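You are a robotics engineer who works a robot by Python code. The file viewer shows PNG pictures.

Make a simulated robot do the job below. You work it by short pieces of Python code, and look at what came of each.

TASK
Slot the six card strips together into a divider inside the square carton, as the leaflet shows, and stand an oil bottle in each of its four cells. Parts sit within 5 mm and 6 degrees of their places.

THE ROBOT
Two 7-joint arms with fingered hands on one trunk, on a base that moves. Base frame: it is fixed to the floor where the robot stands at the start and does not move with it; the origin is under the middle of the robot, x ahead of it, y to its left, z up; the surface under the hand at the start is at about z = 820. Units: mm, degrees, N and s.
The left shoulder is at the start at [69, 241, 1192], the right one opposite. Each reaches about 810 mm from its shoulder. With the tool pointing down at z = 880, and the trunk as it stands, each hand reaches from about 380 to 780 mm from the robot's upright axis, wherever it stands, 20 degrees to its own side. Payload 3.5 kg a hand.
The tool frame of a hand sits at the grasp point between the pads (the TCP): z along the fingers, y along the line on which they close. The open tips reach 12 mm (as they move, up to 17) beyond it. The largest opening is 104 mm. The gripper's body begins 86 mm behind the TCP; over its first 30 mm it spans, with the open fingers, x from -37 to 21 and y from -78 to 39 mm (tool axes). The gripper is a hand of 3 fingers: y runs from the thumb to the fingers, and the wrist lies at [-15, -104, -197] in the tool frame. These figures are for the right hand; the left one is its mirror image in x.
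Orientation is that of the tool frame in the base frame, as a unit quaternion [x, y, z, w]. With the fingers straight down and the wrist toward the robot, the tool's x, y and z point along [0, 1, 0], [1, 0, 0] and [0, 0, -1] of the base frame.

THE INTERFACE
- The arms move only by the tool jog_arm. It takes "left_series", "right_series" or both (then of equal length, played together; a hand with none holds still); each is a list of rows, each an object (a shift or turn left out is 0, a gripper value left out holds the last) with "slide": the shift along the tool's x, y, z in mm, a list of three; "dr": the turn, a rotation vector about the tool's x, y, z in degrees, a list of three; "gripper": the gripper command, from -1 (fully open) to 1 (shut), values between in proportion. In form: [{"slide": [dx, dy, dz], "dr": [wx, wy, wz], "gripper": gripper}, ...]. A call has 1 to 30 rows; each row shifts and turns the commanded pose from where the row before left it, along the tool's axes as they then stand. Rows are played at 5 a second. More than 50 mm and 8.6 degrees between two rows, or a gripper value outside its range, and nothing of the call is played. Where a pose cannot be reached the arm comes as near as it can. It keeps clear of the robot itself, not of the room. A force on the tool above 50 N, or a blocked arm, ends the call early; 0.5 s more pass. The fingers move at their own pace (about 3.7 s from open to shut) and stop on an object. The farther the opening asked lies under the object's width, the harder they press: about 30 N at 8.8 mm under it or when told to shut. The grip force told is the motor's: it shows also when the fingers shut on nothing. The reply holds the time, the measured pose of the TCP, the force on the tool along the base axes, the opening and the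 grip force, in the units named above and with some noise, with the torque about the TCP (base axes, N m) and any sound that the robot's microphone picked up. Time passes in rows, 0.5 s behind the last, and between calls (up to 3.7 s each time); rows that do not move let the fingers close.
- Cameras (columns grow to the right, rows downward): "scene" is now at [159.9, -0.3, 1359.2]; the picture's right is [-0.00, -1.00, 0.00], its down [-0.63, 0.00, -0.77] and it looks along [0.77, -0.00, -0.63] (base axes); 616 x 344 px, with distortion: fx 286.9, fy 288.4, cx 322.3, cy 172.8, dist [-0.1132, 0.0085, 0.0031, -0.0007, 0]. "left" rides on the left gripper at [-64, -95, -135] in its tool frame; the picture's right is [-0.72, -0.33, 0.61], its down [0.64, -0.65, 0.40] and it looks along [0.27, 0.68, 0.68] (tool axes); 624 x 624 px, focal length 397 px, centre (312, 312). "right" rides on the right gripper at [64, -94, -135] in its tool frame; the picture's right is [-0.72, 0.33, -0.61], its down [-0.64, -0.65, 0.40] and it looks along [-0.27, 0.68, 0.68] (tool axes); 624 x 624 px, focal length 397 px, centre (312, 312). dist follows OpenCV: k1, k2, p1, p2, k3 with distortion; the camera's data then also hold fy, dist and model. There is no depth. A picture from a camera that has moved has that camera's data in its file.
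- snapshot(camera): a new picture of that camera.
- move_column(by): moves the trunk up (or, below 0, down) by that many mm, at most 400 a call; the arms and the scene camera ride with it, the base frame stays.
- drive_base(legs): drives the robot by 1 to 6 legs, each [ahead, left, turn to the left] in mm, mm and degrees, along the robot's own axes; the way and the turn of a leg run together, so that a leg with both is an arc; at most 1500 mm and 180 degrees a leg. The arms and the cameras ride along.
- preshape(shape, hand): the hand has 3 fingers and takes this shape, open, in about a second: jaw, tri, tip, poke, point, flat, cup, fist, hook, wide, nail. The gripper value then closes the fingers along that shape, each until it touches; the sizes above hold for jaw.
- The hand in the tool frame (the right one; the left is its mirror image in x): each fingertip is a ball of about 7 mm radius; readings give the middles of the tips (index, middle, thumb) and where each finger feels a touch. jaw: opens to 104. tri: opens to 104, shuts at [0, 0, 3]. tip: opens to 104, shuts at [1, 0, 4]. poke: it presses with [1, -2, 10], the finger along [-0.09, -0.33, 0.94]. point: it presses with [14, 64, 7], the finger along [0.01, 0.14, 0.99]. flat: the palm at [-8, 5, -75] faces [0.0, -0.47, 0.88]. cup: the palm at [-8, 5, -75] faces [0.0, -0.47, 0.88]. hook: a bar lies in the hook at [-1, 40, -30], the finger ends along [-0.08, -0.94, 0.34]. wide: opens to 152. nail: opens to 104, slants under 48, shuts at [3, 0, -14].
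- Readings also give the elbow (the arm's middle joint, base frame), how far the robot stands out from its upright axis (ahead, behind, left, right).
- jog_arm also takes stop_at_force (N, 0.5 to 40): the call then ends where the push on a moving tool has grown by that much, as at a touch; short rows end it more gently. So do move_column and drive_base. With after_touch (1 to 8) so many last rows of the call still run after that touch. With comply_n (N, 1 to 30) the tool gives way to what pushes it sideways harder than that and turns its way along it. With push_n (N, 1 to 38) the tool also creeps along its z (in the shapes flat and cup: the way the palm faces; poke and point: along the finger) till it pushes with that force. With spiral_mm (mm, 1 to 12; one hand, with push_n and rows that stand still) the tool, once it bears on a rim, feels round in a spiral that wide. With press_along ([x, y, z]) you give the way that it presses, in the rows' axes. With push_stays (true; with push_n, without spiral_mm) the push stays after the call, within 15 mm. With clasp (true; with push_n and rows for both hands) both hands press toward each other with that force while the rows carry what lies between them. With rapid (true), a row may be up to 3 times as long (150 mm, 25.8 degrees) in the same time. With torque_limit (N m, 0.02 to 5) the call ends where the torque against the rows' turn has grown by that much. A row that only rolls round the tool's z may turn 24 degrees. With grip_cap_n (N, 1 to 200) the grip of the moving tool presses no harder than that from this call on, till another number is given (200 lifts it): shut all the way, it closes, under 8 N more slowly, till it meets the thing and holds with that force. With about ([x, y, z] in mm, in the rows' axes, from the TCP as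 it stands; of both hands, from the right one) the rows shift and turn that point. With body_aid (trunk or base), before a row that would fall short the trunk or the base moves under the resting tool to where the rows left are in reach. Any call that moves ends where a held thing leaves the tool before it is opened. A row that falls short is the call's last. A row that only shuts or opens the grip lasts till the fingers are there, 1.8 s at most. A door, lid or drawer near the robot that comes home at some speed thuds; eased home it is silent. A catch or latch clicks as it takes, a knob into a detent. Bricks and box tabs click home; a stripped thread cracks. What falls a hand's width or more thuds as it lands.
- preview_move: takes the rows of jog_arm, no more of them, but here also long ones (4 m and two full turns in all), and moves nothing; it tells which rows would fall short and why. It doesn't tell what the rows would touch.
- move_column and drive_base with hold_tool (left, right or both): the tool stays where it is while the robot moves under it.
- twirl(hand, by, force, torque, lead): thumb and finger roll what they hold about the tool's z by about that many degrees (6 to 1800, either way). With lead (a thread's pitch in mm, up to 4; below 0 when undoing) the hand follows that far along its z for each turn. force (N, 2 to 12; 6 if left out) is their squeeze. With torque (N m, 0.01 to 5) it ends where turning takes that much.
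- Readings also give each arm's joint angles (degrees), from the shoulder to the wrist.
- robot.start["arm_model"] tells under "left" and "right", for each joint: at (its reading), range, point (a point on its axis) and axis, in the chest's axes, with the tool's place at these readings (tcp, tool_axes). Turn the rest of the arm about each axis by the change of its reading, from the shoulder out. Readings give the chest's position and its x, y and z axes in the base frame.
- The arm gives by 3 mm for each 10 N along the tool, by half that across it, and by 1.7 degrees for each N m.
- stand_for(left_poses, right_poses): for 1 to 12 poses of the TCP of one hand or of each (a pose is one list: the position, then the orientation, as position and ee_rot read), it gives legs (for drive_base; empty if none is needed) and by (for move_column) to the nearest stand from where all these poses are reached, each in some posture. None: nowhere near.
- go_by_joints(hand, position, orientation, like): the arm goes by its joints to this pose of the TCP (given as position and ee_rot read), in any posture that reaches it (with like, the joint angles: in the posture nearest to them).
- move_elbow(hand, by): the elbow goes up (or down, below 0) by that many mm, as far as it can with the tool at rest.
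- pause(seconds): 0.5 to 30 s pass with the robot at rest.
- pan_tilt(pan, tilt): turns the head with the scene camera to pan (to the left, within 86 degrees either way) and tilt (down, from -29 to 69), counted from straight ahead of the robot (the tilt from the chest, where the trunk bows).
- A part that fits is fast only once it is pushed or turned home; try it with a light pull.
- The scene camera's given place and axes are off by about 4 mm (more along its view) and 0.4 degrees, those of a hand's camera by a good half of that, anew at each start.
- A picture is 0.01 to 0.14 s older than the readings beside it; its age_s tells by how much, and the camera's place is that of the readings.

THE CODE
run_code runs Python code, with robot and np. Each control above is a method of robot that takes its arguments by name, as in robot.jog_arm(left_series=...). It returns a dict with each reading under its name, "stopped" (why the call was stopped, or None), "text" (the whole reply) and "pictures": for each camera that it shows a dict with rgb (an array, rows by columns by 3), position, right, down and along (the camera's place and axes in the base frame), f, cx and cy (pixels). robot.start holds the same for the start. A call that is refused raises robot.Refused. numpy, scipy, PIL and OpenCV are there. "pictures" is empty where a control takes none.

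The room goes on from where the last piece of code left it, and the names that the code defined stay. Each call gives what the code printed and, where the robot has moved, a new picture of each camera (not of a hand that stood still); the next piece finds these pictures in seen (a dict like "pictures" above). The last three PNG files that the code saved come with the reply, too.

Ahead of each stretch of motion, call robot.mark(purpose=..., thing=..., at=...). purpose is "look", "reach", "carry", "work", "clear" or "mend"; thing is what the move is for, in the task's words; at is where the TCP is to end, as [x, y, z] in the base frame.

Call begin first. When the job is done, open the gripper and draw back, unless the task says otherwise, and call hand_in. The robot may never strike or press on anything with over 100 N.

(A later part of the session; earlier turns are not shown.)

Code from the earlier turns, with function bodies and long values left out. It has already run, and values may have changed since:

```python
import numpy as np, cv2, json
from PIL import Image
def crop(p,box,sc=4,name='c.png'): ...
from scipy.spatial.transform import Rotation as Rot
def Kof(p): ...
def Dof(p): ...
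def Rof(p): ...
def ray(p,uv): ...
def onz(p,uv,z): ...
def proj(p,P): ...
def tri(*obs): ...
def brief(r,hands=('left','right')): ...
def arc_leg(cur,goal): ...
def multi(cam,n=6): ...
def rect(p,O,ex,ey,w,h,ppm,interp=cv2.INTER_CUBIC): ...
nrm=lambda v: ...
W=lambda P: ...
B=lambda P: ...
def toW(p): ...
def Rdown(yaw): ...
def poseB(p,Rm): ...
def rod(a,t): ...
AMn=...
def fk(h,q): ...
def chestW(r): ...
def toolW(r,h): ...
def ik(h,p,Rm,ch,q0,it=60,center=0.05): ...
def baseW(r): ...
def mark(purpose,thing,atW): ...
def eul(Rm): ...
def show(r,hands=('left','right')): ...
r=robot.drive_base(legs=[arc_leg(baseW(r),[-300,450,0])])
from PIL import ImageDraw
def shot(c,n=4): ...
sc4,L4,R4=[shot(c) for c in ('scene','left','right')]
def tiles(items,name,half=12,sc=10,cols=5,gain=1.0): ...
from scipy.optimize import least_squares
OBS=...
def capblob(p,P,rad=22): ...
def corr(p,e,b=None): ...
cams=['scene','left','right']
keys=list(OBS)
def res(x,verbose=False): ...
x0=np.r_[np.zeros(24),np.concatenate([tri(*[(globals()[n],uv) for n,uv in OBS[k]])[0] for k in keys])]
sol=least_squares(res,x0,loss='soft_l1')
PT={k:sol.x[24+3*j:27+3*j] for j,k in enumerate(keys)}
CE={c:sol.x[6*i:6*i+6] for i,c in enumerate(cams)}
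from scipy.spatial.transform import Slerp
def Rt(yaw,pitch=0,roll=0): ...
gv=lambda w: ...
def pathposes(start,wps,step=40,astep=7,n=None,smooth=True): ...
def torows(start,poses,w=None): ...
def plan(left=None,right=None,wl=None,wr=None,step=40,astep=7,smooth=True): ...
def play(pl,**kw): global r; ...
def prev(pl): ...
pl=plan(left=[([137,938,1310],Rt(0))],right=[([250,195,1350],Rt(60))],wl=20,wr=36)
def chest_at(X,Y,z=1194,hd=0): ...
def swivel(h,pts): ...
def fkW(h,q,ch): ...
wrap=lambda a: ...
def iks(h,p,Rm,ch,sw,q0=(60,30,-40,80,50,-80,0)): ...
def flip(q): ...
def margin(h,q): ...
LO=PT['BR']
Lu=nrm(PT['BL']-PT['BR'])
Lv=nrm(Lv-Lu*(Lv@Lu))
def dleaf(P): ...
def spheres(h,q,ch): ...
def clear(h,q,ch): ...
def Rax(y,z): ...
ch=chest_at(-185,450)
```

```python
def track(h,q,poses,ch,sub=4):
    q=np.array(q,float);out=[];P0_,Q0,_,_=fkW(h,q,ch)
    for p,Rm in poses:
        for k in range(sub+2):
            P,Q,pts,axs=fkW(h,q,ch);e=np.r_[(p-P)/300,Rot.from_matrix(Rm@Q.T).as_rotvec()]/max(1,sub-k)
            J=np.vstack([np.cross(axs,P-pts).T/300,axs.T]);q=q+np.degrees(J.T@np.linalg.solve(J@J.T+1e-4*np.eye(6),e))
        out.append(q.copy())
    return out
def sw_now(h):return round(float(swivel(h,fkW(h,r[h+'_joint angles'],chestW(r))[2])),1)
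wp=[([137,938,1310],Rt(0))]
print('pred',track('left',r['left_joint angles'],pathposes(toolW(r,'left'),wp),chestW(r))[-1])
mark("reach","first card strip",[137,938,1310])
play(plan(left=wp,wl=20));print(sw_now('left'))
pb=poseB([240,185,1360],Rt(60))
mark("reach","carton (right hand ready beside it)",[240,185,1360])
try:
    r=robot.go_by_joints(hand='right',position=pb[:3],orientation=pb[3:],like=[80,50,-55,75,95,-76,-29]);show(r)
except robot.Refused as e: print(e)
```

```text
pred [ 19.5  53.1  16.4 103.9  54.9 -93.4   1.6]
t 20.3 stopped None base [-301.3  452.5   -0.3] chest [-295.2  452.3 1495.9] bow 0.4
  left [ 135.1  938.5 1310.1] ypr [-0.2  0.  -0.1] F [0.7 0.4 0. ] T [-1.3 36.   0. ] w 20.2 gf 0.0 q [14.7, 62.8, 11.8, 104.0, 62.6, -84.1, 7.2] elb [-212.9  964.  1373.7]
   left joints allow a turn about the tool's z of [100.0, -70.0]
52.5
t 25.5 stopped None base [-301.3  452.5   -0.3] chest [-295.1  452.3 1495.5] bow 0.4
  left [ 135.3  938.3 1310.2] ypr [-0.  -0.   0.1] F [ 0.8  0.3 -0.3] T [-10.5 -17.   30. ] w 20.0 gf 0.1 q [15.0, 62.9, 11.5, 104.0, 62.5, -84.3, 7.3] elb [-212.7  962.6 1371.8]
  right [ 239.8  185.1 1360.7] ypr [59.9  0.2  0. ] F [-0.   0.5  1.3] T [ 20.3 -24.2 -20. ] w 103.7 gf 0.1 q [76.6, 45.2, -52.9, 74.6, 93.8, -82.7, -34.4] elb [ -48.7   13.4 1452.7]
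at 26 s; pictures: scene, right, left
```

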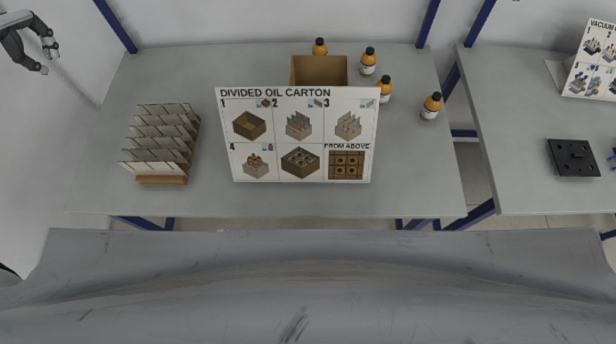

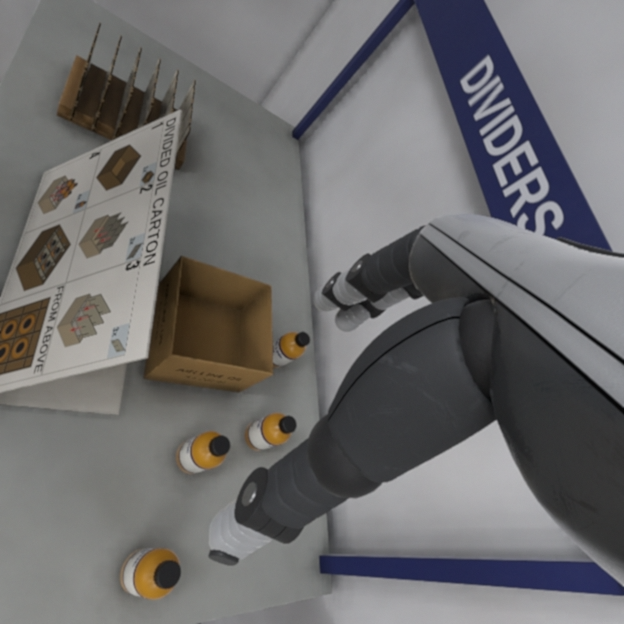

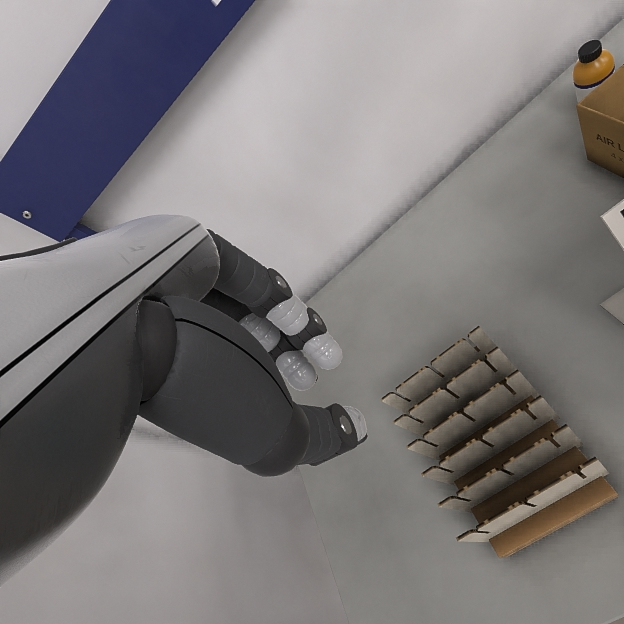

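```python
def shot(c,n=4):
    p=toW(multi(c,n));p['cam']=c
    if c!='scene':p['tool']=toolW(r,c)
    return p
L5,R5,sc5=shot('left'),shot('right'),shot('scene');print(r['left_fingertips'])
mark("reach","first card strip",[135,938,1010])
r=robot.move_column(by=-300);show(r)
r=robot.pan_tilt(pan=8,tilt=42);print(sw_now('left'),sw_now('right'))
```

```text
[[-6.1, 17.1, 3.8], [11.4, 16.5, 4.0], [0.2, -17.9, 2.1]]
t 29.7 stopped None base [-301.3  452.5   -0.3] chest [-247.3  451.7 1194.4] bow 7.9
  left [ 137.3  938.3 1010.5] ypr [-0.2 -0.   0. ] F [-0.4  0.3  0.1] T [ 28.8 -29.5  10. ] w 20.0 gf 0.1 q [5.6, 62.8, 29.2, 113.0, 65.7, -86.5, 8.2] elb [-210.7  966.7 1065.1]
  right [ 240.2  185.5 1061.9] ypr [59.9  0.1 -0.2] F [-0.   0.5 -0.4] T [ 17.  -10.5  50. ] w 103.7 gf 0.1 q [69.6, 45.1, -30.8, 89.9, 84.9, -93.4, -26.9] elb [ -21.4   10.5 1107.9]
52.9 48.5
at 31 s; pictures: scene, right, left
```

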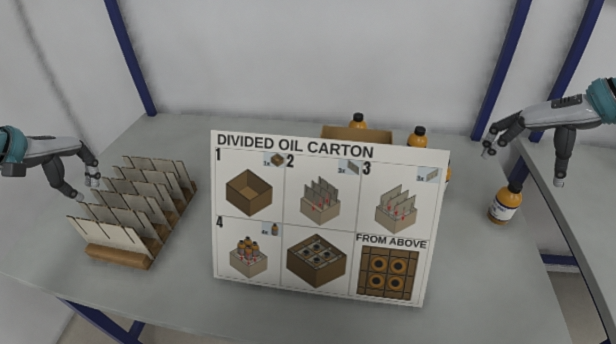

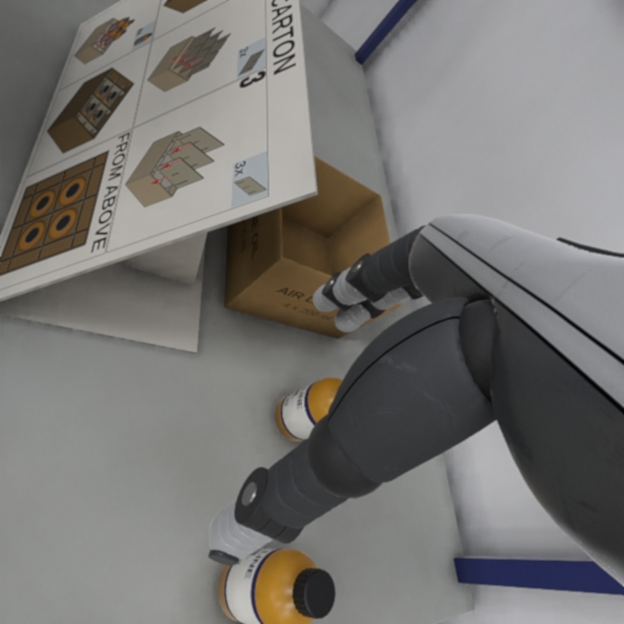

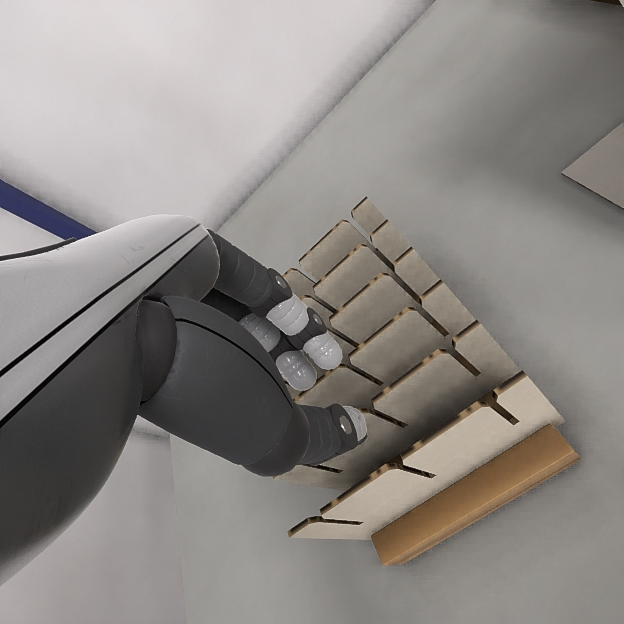

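```python
L6,R6,sc6=shot('left'),shot('right'),shot('scene')
crop(L6,(275,340,595,580),5,'a.png');crop(L5,(370,315,624,569),5,'b.png');crop(L6,(440,350,590,470),10,'c.png')
```

```text
at 31 s; pictures: a.png, b.png, c.png
```

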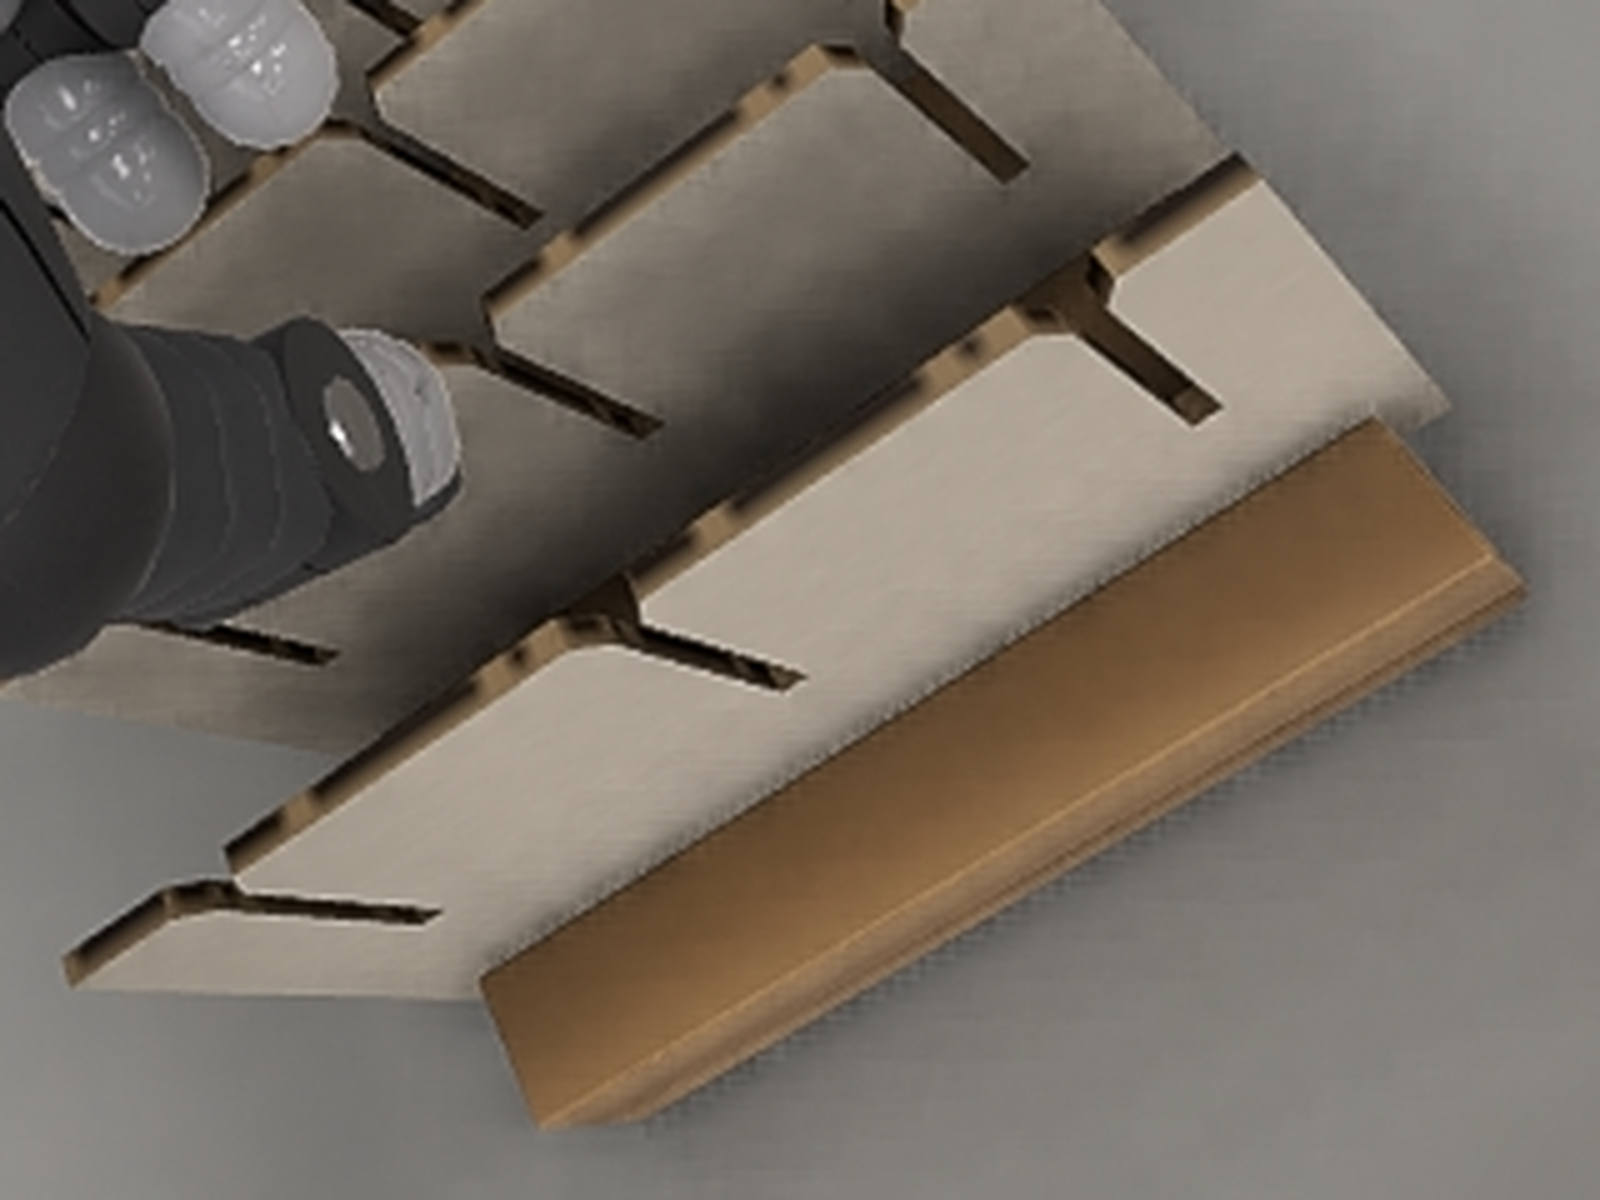

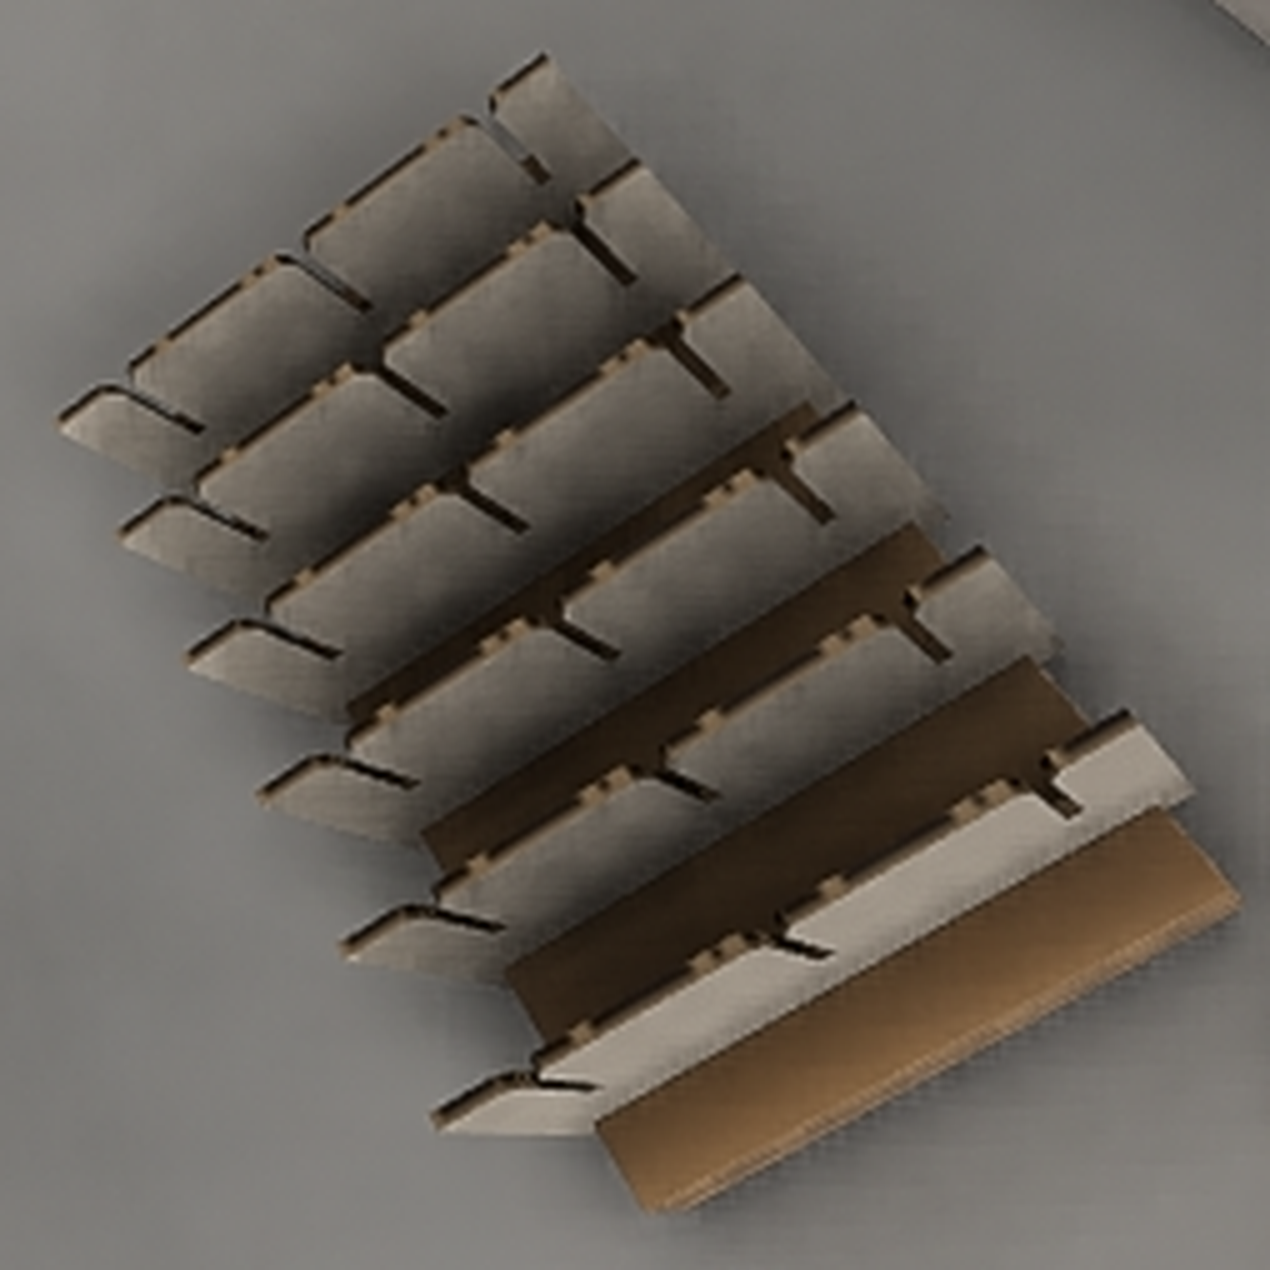

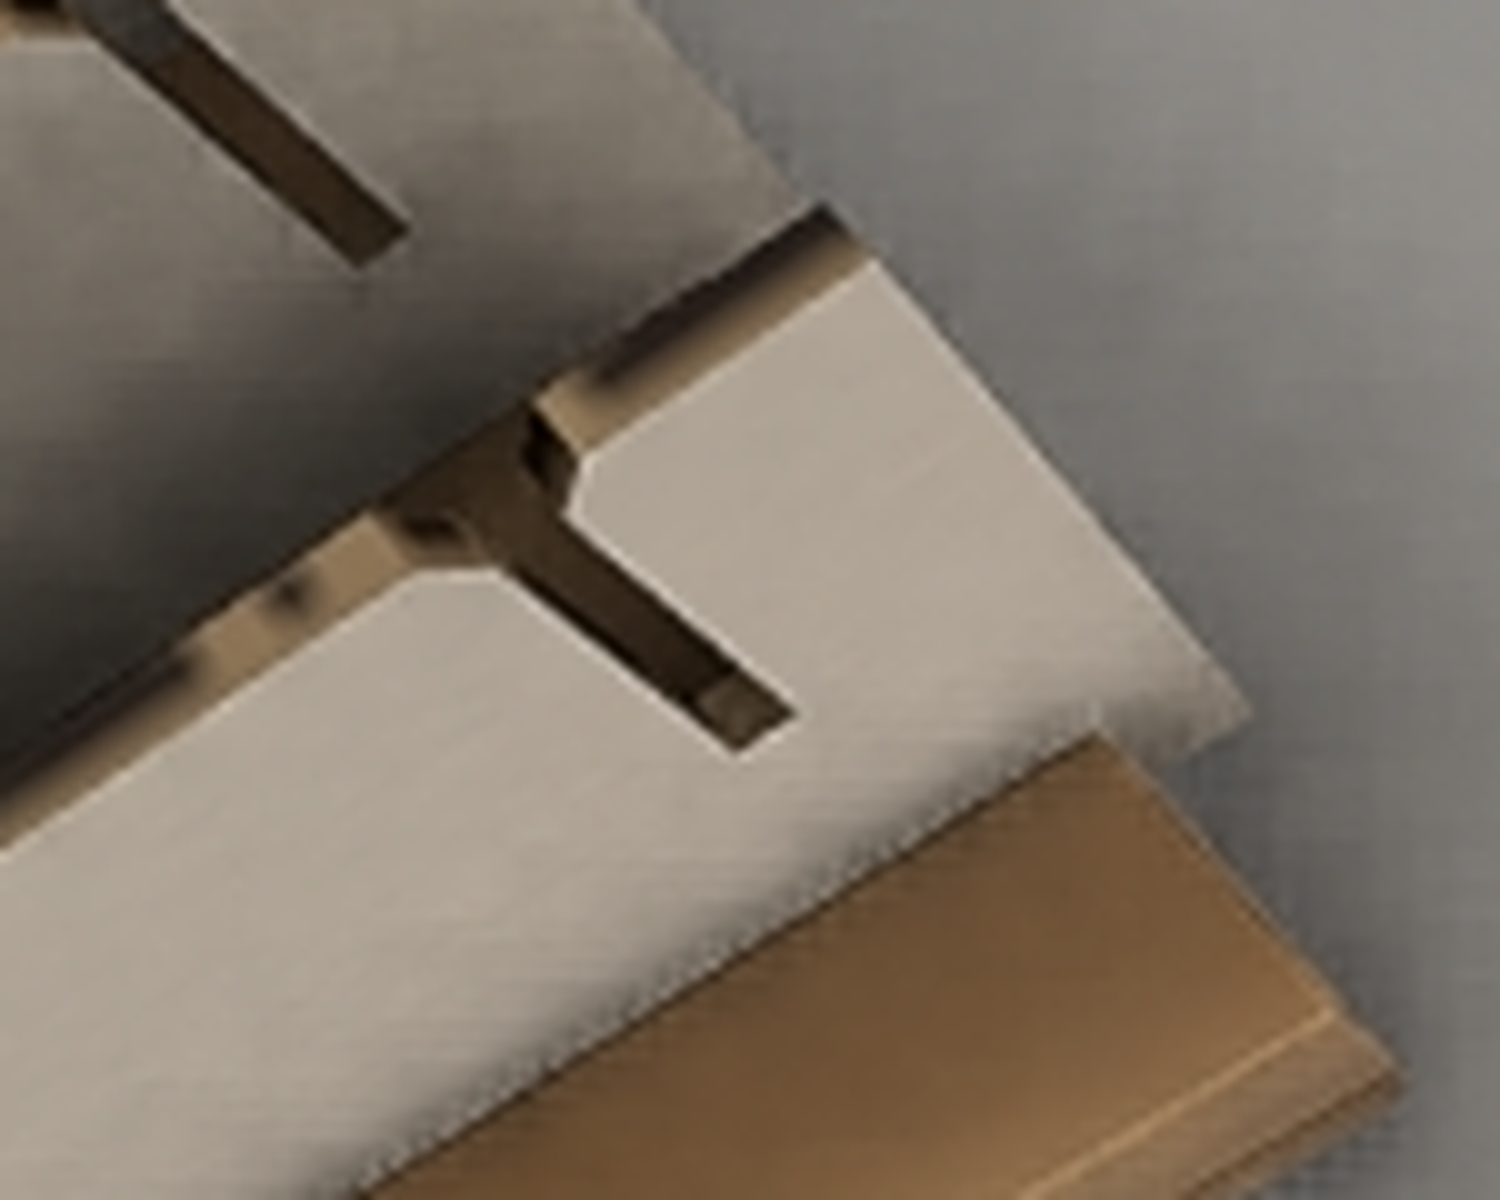

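```python
def sp(name,D):
    Ln,H,t,p,w,m,c,Dp=D;k,*a=name
    if k=='c':return np.array([a[0]*Ln/2,a[2]*t/2,a[1]*H])
    if k=='m':return np.array([a[0]*p+a[1]*m/2,a[2]*t/2,0])
    if k=='h':return np.array([a[0]*p+a[1]*w/2,a[2]*t/2,c])
    if k=='b':return np.array([a[0]*p+a[1]*w/2,a[2]*t/2,Dp])
cc=lambda x,y:(440+x/10,350+y/10);ca=lambda x,y:(275+x/5,340+y/5);cb=lambda x,y:(370+x/5,315+y/5)
SO=[(L6,('c',-1,0,-1),cc(877,258)),(L6,('c',-1,1,-1),cc(1253,715)),(L6,('m',-1,-1,-1),cc(582,457)),(L6,('h',-1,-1,-1),cc(567,513)),(L6,('m',-1,1,-1),cc(420,570)),(L6,('h',-1,1,-1),cc(497,568)),(L6,('b',-1,-1,-1),cc(798,714)),(L6,('b',-1,1,-1),cc(738,755)),(L6,('c',-1,0,1),cc(825,200)),
(L6,('m',0,-1,-1),ca(640,600)),(L6,('m',0,1,-1),ca(580,648)),(L6,('b',0,-1,-1),ca(808,677)),(L6,('b',0,1,-1),ca(780,694)),(L6,('m',1,-1,-1),ca(235,878)),(L6,('m',1,1,-1),ca(172,920)),(L6,('b',1,-1,-1),ca(443,912)),(L6,('b',1,1,-1),ca(422,925)),(L6,('c',1,0,-1),ca(76,988)),(L6,('c',1,0,1),ca(62,957)),
(L5,('c',-1,0,-1),cb(1142,727)),(L5,('c',-1,0,1),cb(1126,708)),(L5,('c',1,0,-1),cb(438,1131)),(L5,('b',-1,0,-1),cb(1076,813)),(L5,('b',0,0,-1),cb(827,956)),(L5,('b',1,0,-1),cb(594,1088)),(L5,('c',-1,1,-1),cb(1195,791))]
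cv_=lambda p:corr(p,CE[p['cam']])
def f(x):
    Rm=Rt(*x[3:6]);return np.concatenate([proj(cv_(p),x[:3]+Rm@sp(n,x[6:]))[0]-uv for p,n,uv in SO])
o=least_squares(f,[137,969,915,0,0,0,181,110,4,63,4.5,10,5,55]);print(np.round(o.x,2).tolist(),np.round(o.fun,1))
SD=o.x[6:].copy();S1=o.x[:6].copy()
def strip_segs(D,side):
    pts=[('c',-1,1),('c',-1,0)]
    for k in(-1,0,1):pts+=[('m',k,-1),('h',k,-1),('b',k,-1),('b',k,1),('h',k,1),('m',k,1)]
    pts+=[('c',1,0),('c',1,1),('c',-1,1)];P=np.array([sp(n+(side,),D) for n in pts]);return np.stack([P[:-1],P[1:]],1)
xf=lambda segs,p,Rm:np.array(segs)@Rm.T+p
def carton_segs(c):
    x,y,yaw,wo,zt,zb,t=c;Z=Rot.from_euler('z',yaw,degrees=True).as_matrix();sq=np.array([[-1,-1],[1,-1],[1,1],[-1,1]]);ring=lambda w,z:np.array([[a*w/2,b*w/2,z] for a,b in sq])@Z.T+[x,y,0]
    ot,it,ob,ib=ring(wo,zt),ring(wo-2*t,zt),ring(wo,zb),ring(wo-2*t,zb+t);S={}
    for i,(n,cn) in enumerate(zip('RFLN',['NR','FR','FL','NL'])):
        j=(i+1)%4;S['ot'+n]=(ot[i],ot[j]);S['it'+n]=(it[i],it[j]);S['ob'+n]=(ob[i],ob[j]);S['ib'+n]=(ib[i],ib[j]);S['ov'+cn]=(ot[i],ob[i]);S['iv'+cn]=(it[i],ib[i])
    return S
def overlay(p,segs,box,sc,name,gain=1.,dots=False):
    im=Image.fromarray(np.clip(p['rgb']*gain,0,255).astype(np.uint8)).crop(box);im=im.resize((int(im.width*sc),int(im.height*sc)),Image.BICUBIC);d=ImageDraw.Draw(im);q=cv_(p)
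    for a,b in segs:
        P=np.linspace(a,b,max(3,int(np.linalg.norm(b-a)/3)));P=P[(P-q['position'])@q['along']>10]
        if len(P)<2:continue
        uv=(proj(q,P)-box[:2])*sc
        for u in uv:d.ellipse([u[0]-1,u[1]-1,u[0]+1,u[1]+1],fill=(0,255,0))
    im.save(name)
CT=np.array([428,460.5,0,187,922,803,3])
overlay(R5,carton_segs(CT).values(),(130,240,290,400),7,'a.png',1.5);overlay(R6,carton_segs(CT).values(),(210,140,420,350),6,'b.png',1.5);overlay(L4,carton_segs(CT).values(),(464,180,624,390),6,'c.png',1.5)
```

```text
[125.92, 958.13, 927.59, -0.25, 0.55, 0.3, 174.23, 105.86, 3.91, 64.02, 4.46, 10.1, 5.22, 53.25] [ 0.3  0.1  0.2 -0.1  0.1  0.4  0.   0.3  0.3 -0.1  0.1 -0.5  0.1 -0.  -0.1 -0.1  0.4  0.2  0.3  0.5 -1.4  0.2  0.  -0.2  0.2 -0.1 -0.2  0.2  0.6
 -0.2  0.1 -0.  -0.4  0.4 -0.7  0.1  0.4 -0.1 -0.7 -0.7 -0.6 -0.4  0.5 -0.7 -0.3  0.3  0.  -0.1  0.7 -0.3 -0.3  0.2]
at 31 s; pictures: a.png, b.png, c.png
```

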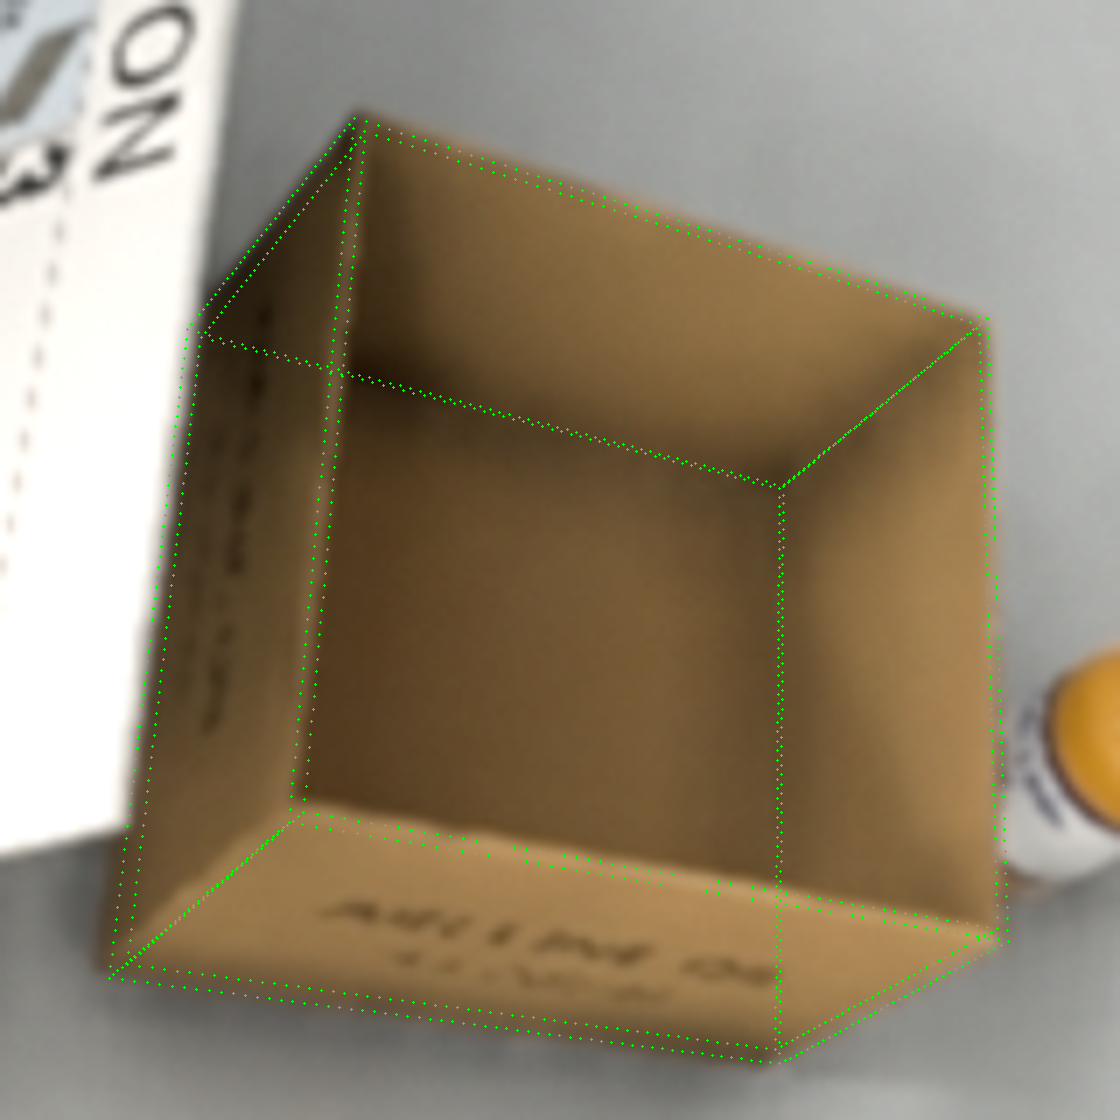

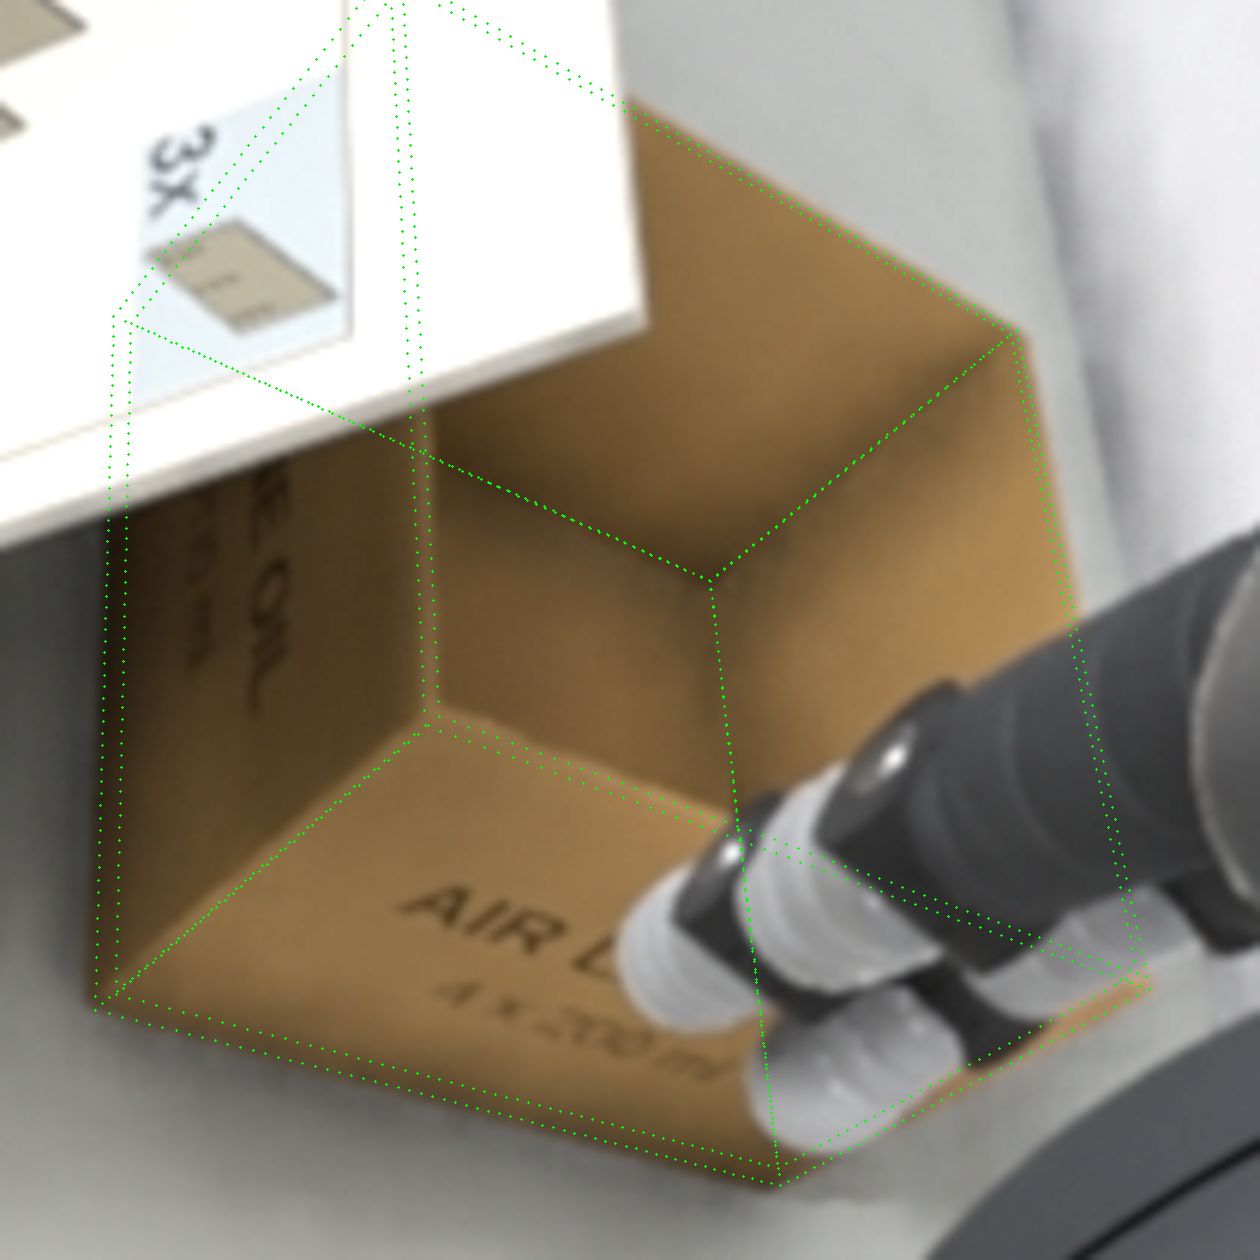

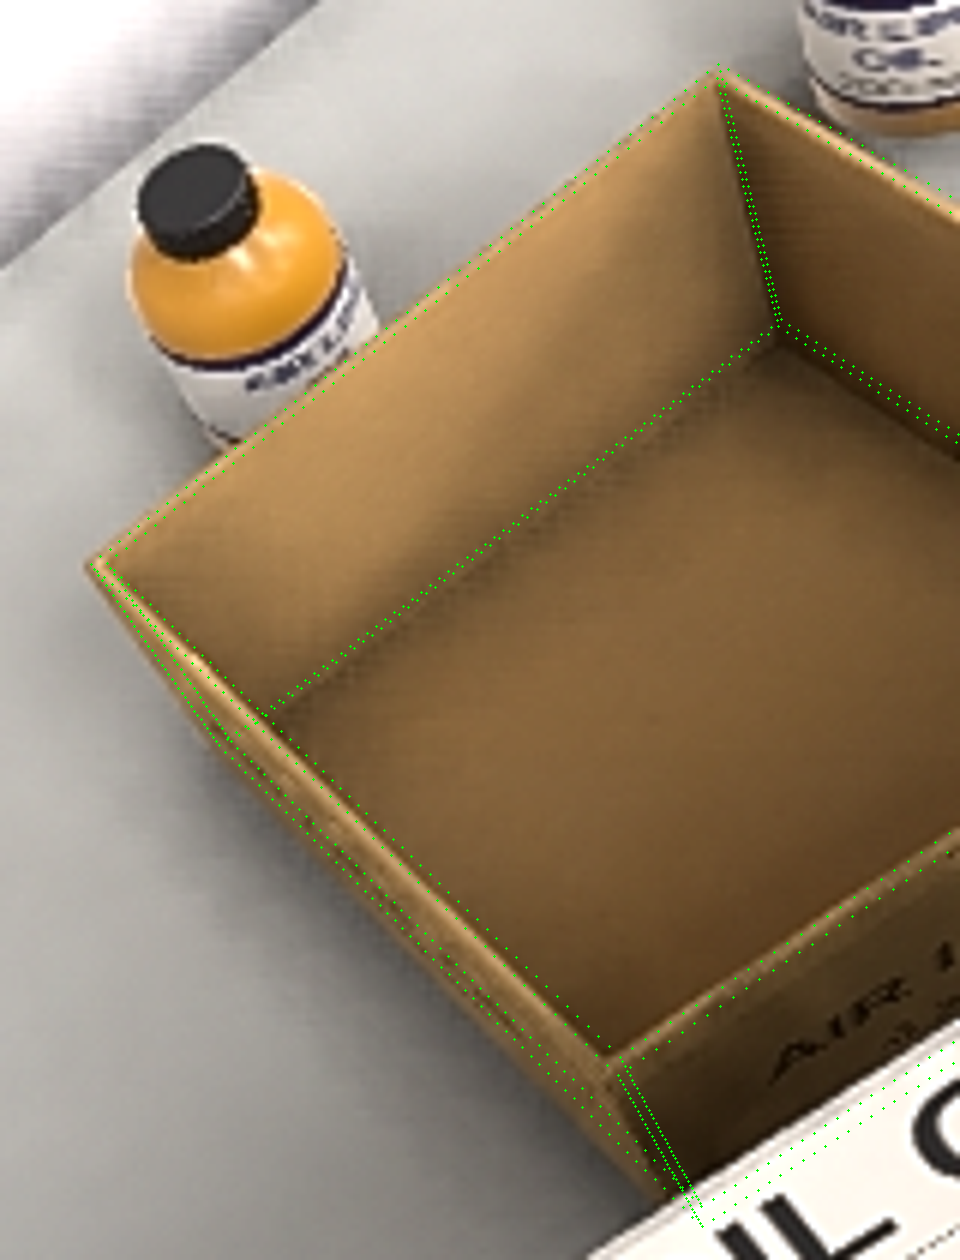

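```python
from scipy.ndimage import map_coordinates,gaussian_filter1d
def proj(p,P):
    c=(np.atleast_2d(np.array(P,float))-p['position'])@Rof(p);x=c[:,0]/c[:,2];y=c[:,1]/c[:,2]
    if p.get('dist') is not None:
        k1,k2,p1,p2,k3=p['dist'];r2=x*x+y*y;f=1+k1*r2+k2*r2*r2;x,y=x*f+2*p1*x*y+p2*(r2+2*x*x),y*f+p1*(r2+2*y*y)+2*p2*x*y
    return np.stack([p['f']*x+p['cx'],p.get('fy',p['f'])*y+p['cy']],1)
def find_edges(q,segs,k=3,mode='lum',mask=None,gap=4,thr=3,end=2):
    im=q['rgb'].astype(float);ch=im.mean(2) if mode=='lum' else (im[...,0]-im[...,2]) if mode=='sat' else im[...,2]
    ids=[];uvs=[];ss=np.arange(-k-2,k+2.01,.25)
    for i,(a,b) in enumerate(segs):
        P=np.linspace(a,b,400);P=P[(P-q['position'])@q['along']>20]
        if len(P)<5:continue
        U=proj(q,P);d=np.r_[0,np.cumsum(np.linalg.norm(np.diff(U,axis=0),axis=1))]
        if d[-1]<2*end+1:continue
        for x in np.linspace(end,d[-1]-end,min(400,max(1,int(d[-1]/gap)))):
            j=min(len(U)-2,np.searchsorted(d,x));u=U[j];t=nrm(U[j+1]-U[j]);n=np.array([-t[1],t[0]])
            if not(5<u[0]<ch.shape[1]-5 and 5<u[1]<ch.shape[0]-5):continue
            if mask is not None and mask[int(u[1]),int(u[0])]:continue
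            G=u+ss[:,None,None]*n+np.array([-1,0,1])[None,:,None]*t-.5
            g=np.abs(gaussian_filter1d(map_coordinates(ch,[G[...,1],G[...,0]],order=1).mean(1),2,order=1))*4
            m=8+np.argmax(g[8:-8])
            if g[m]<thr or g[m]<g[m-1] or g[m]<g[m+1]:continue
            ids.append(i);uvs.append(u+n*(ss[m]+.125*(g[m-1]-g[m+1])/(g[m-1]-2*g[m]+g[m+1]-1e-9)))
    return np.array(ids,int),np.array(uvs).reshape(-1,2)
def undist(q,uv):
    if q.get('dist') is None:return np.c_[(uv-[q['cx'],q['cy']])/q['f'],np.ones(len(uv))]
    if len(uv)==0:return np.zeros((0,3))
    return np.c_[cv2.undistortPointsIter(uv[:,None].astype(float),Kof(q),Dof(q),None,None,(3,50,1e-9))[:,0],np.ones(len(uv))]
def edge_res(q,segs,ids,nv):
    S=(np.array(segs)-q['position'])@Rof(q);l=np.cross(S[:,0],S[:,1]);l/=np.linalg.norm(l[:,:2],axis=1)[:,None];return (l[ids]*nv).sum(1)*q['f']
def polymask(*polys,shape=(624,624)):
    m=np.zeros(shape,np.uint8)
    for P in polys:cv2.fillPoly(m,[np.array(P,np.int32)],1)
    return m>0
class BA:
    def __init__(s):s.v={};s.pr={};s.terms=[];s.views={}
    def par(s,n,val,sig=None,mean=None):
        s.v[n]=np.array(val,float)
        if sig is not None:s.pr[n]=(np.array(val if mean is None else mean,float),np.ones(len(s.v[n]))*sig)
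    def view(s,n,p,stand=None,sig=(.4,.4,.4,.07,.07,.07)):s.views[n]=(p,stand);s.par('v'+n,np.zeros(6),sig)
    def cam(s,n):p,st=s.views[n];return corr(p,s.v[p['cam']]+s.v['v'+n],s.v[st] if st else None)
    def deps(s,n,d):p,st=s.views[n];return set(d)|{p['cam'],'v'+n,st}
    def pts(s,n,fn,deps,uv,sig=.6):s.terms.append(dict(n=n,fn=fn,deps=s.deps(n,deps),uv=np.array(uv,float),sig=sig,kind='p'))
    def edges(s,n,fn,deps,sig=1.2,**kw):
        T=dict(n=n,fn=fn,deps=s.deps(n,deps),sig=sig,kind='e',kw=kw);s.terms.append(T);s.find(T);return T
    def find(s,T,k=None):
        q=s.cam(T['n']);kw=dict(T['kw'])
        if k:kw['k']=k
        T['ids'],T['uv']=find_edges(q,T['fn'](s.v),**kw);T['nv']=undist(q,T['uv'])
    def tres(s,T):
        if T['kind']=='f':return T['fn'](s.v)
        q=s.cam(T['n'])
        return ((proj(q,T['fn'](s.v))-T['uv']).ravel() if T['kind']=='p' else edge_res(q,T['fn'](s.v),T['ids'],T['nv']))/T['sig']
    def solve(s,free=None,it=8):
        free=list(free or s.v);off={};N=0
        for n in free:off[n]=N;N+=len(s.v[n])
        for _ in range(it):
            H=np.eye(N)*1e-7;g=np.zeros(N)
            for T in s.terms:
                ds=[n for n in free if n in T['deps']]
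                if not ds:continue
                r0=s.tres(T);cols=[];J=[]
                if len(r0)==0:continue
                for n in ds:
                    for i in range(len(s.v[n])):
                        s.v[n][i]+=1e-3;J.append((s.tres(T)-r0)/1e-3);s.v[n][i]-=1e-3;cols.append(off[n]+i)
                J=np.array(J).T;w=np.ones(len(r0)) if T['kind']=='f' else 1/(1+(r0*T['sig']/(.8 if T['kind']=='e' else 2))**2)
                H[np.ix_(cols,cols)]+=J.T@(J*w[:,None]);g[cols]+=J.T@(w*r0)
            for n in free:
                if n in s.pr:
                    m,sg=s.pr[n];ix=np.arange(len(m))+off[n];H[ix,ix]+=1/sg**2;g[ix]+=(s.v[n]-m)/sg**2
            dx=-np.linalg.solve(H,g)
            for n in free:s.v[n]+=dx[off[n]:off[n]+len(s.v[n])]
        sd=np.sqrt(np.diag(np.linalg.inv(H)));s.sd={n:sd[off[n]:off[n]+len(s.v[n])] for n in free}
        for c in cams:CE[c]=s.v[c]
    def rep(s,*ns):
        for n in ns:print(n,np.round(s.v[n],2).tolist(),'+-',np.round(s.sd.get(n,0),2).tolist())
    def stat(s,ts=None):print([(T['n'],len(T['uv']),round(float(np.median(np.abs(s.tres(T)))*T['sig']),2)) for T in (ts or s.terms) if T['kind']=='e' and len(T['uv'])])
ba=BA()
ba.par('scene',CE['scene'],[3,3,5,.3,.3,.3],np.zeros(6))
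for c in('left','right'):ba.par(c,CE[c],[2,2,3,.25,.25,.25],np.zeros(6))
ba.par('st1',[0,0,0],[4,4,.3])
for n in 'sc1w L1w R1w sc2 L2 R2 sc3'.split():ba.view(n,globals()[n],'st1')
for n in 'sc4 L4 R4 L5 R5 L6 R6 sc6'.split():ba.view(n,globals()[n])
for k in('TL','TR','BL','BR','b1','b2','b3','b4'):
    ba.par(k,PT[k])
    if k[0]=='b':
        for n in('L5','R5','sc6','R6'):
            if n=='R6' and k!='b4' or n=='sc6' and k=='b3':continue
            uv=capblob(cv_(globals()[n]),PT[k])
            if uv:OBS[k].append((n,uv))
    for n,uv in OBS[k]:
        if n in ba.views:ba.pts(n,lambda v,k=k:v[k],[k],[uv],.8)
ba.par('ct',CT,[50,50,5,20,20,20,.5])
def cs(names,key='ct'):return lambda v:[carton_segs(v[key])[n] for n in names.split()]
for k,nm in(('cFL','ovFL'),('cFR','ovFR')):
    for n,uv in OBS[k]:ba.pts(n,lambda v,nm=nm:carton_segs(v['ct'])[nm][0],['ct'],[uv],.8)
ba.edges('R5',cs('otL otF ovFR obR ovNL'),['ct'],mode='sat',mask=polymask([(268,335),(300,335),(300,370),(268,370)]))
ba.edges('R6',cs('otL otF obR obN'),['ct'],mode='sat',mask=polymask([(0,0),(320,0),(320,200),(0,305)],[(330,270),(385,240),(624,200),(624,400),(330,400)]))
ba.edges('L4',cs('otF obL otR'),['ct'],mode='sat',mask=polymask([(480,200),(520,200),(532,236),(498,258)],[(594,150),(624,150),(624,215),(594,200)],[(570,380),(624,340),(624,420),(560,420)]))
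ba.edges('L5',cs('obL ovFL'),['ct'],mode='sat')
ba.edges('sc4',cs('otL otR'),['ct'],mode='sat',k=2,mask=polymask([(0,85),(616,85),(616,344),(0,344)]))
ba.par('sd',SD);ba.par('s1',S1,[50,50,50,3,3,.1],np.r_[S1[:3],0,0,0])
def spts(key,names):return lambda v:v[key][:3]+np.array([sp(n,v['sd']) for n in names])@Rt(*v[key][3:]).T
for n in('L5','L6'):
    o=[(nm,uv) for p,nm,uv in SO if p is globals()[n]];ba.pts(n,spts('s1',[a for a,b in o]),['s1','sd'],[b for a,b in o],.5)
ba.pts('sc1w',spts('s1',[('c',1,0,0),('c',-1,0,0),('b',1,0,-1),('b',0,0,-1),('b',-1,0,-1)]),['s1','sd'],[(100+x/8,130+y/8) for x,y in[(138,566),(665,571),(270,706),(453,710),(643,713)]],.7)
ba.pts('sc2',spts('s1',[('c',1,0,0),('c',-1,0,0),('b',1,0,-1),('b',0,0,-1),('b',-1,0,-1)]),['s1','sd'],[(155+x/10,205+y/10) for x,y in[(105,548),(630,567),(228,667),(408,671),(596,678)]],.7)
ba.solve();[ba.find(T,2) for T in ba.terms if T['kind']=='e'];ba.solve();ba.rep('scene','left','right','st1','ct','sd','s1','TL','TR','b1','b2','b3','b4');ba.stat()
ssegs=lambda x,side:xf(strip_segs(ba.v['sd'],side),x[:3],Rt(*x[3:]))
overlay(R5,ssegs(ba.v['s1'],1),(50,10,150,140),8,'a.png',1.3);overlay(sc6,ssegs(ba.v['s1'],-1),(55,195,165,275),10,'b.png',1.3)
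```

```text
scene [-0.0, -0.5, 3.52, 0.03, -0.05, 0.17] +- [2.15, 2.0, 1.85, 0.13, 0.14, 0.12]
left [-1.39, -0.4, -0.43, -0.24, -0.06, -0.17] +- [1.42, 1.45, 1.81, 0.13, 0.11, 0.1]
right [-0.79, 0.03, 0.77, 0.01, 0.09, -0.25] +- [1.46, 1.42, 1.59, 0.13, 0.12, 0.12]
st1 [-0.18, 0.28, 0.01] +- [1.08, 0.77, 0.11]
ct [428.93, 462.19, -0.76, 186.76, 924.65, 800.66, 3.0] +- [1.15, 1.25, 0.19, 0.61, 2.05, 2.28, 0.5]
sd [176.93, 108.86, 3.98, 65.09, 4.53, 10.36, 5.52, 54.61] +- [0.89, 2.09, 0.21, 0.35, 0.23, 0.26, 0.58, 0.59]
s1 [128.87, 960.02, 923.33, -0.33, 0.19, 0.06] +- [1.59, 1.51, 2.12, 0.16, 0.24, 0.09]
TL [265.73, 726.42, 1065.67] +- [1.62, 1.39, 1.94]
TR [257.75, 304.44, 1068.39] +- [1.59, 1.17, 2.05]
b1 [607.44, 460.04, 906.52] +- [2.0, 1.53, 2.45]
b2 [560.56, 284.29, 906.97] +- [2.47, 1.56, 2.88]
b3 [427.89, 243.15, 909.12] +- [1.9, 1.41, 2.71]
b4 [359.73, 84.86, 913.24] +- [1.9, 1.55, 3.2]
[('R5', 79, 0.15), ('R6', 74, 0.09), ('L4', 50, 0.17), ('L5', 23, 0.1), ('sc4', 16, 0.39)]
at 31 s; pictures: a.png, b.png
```

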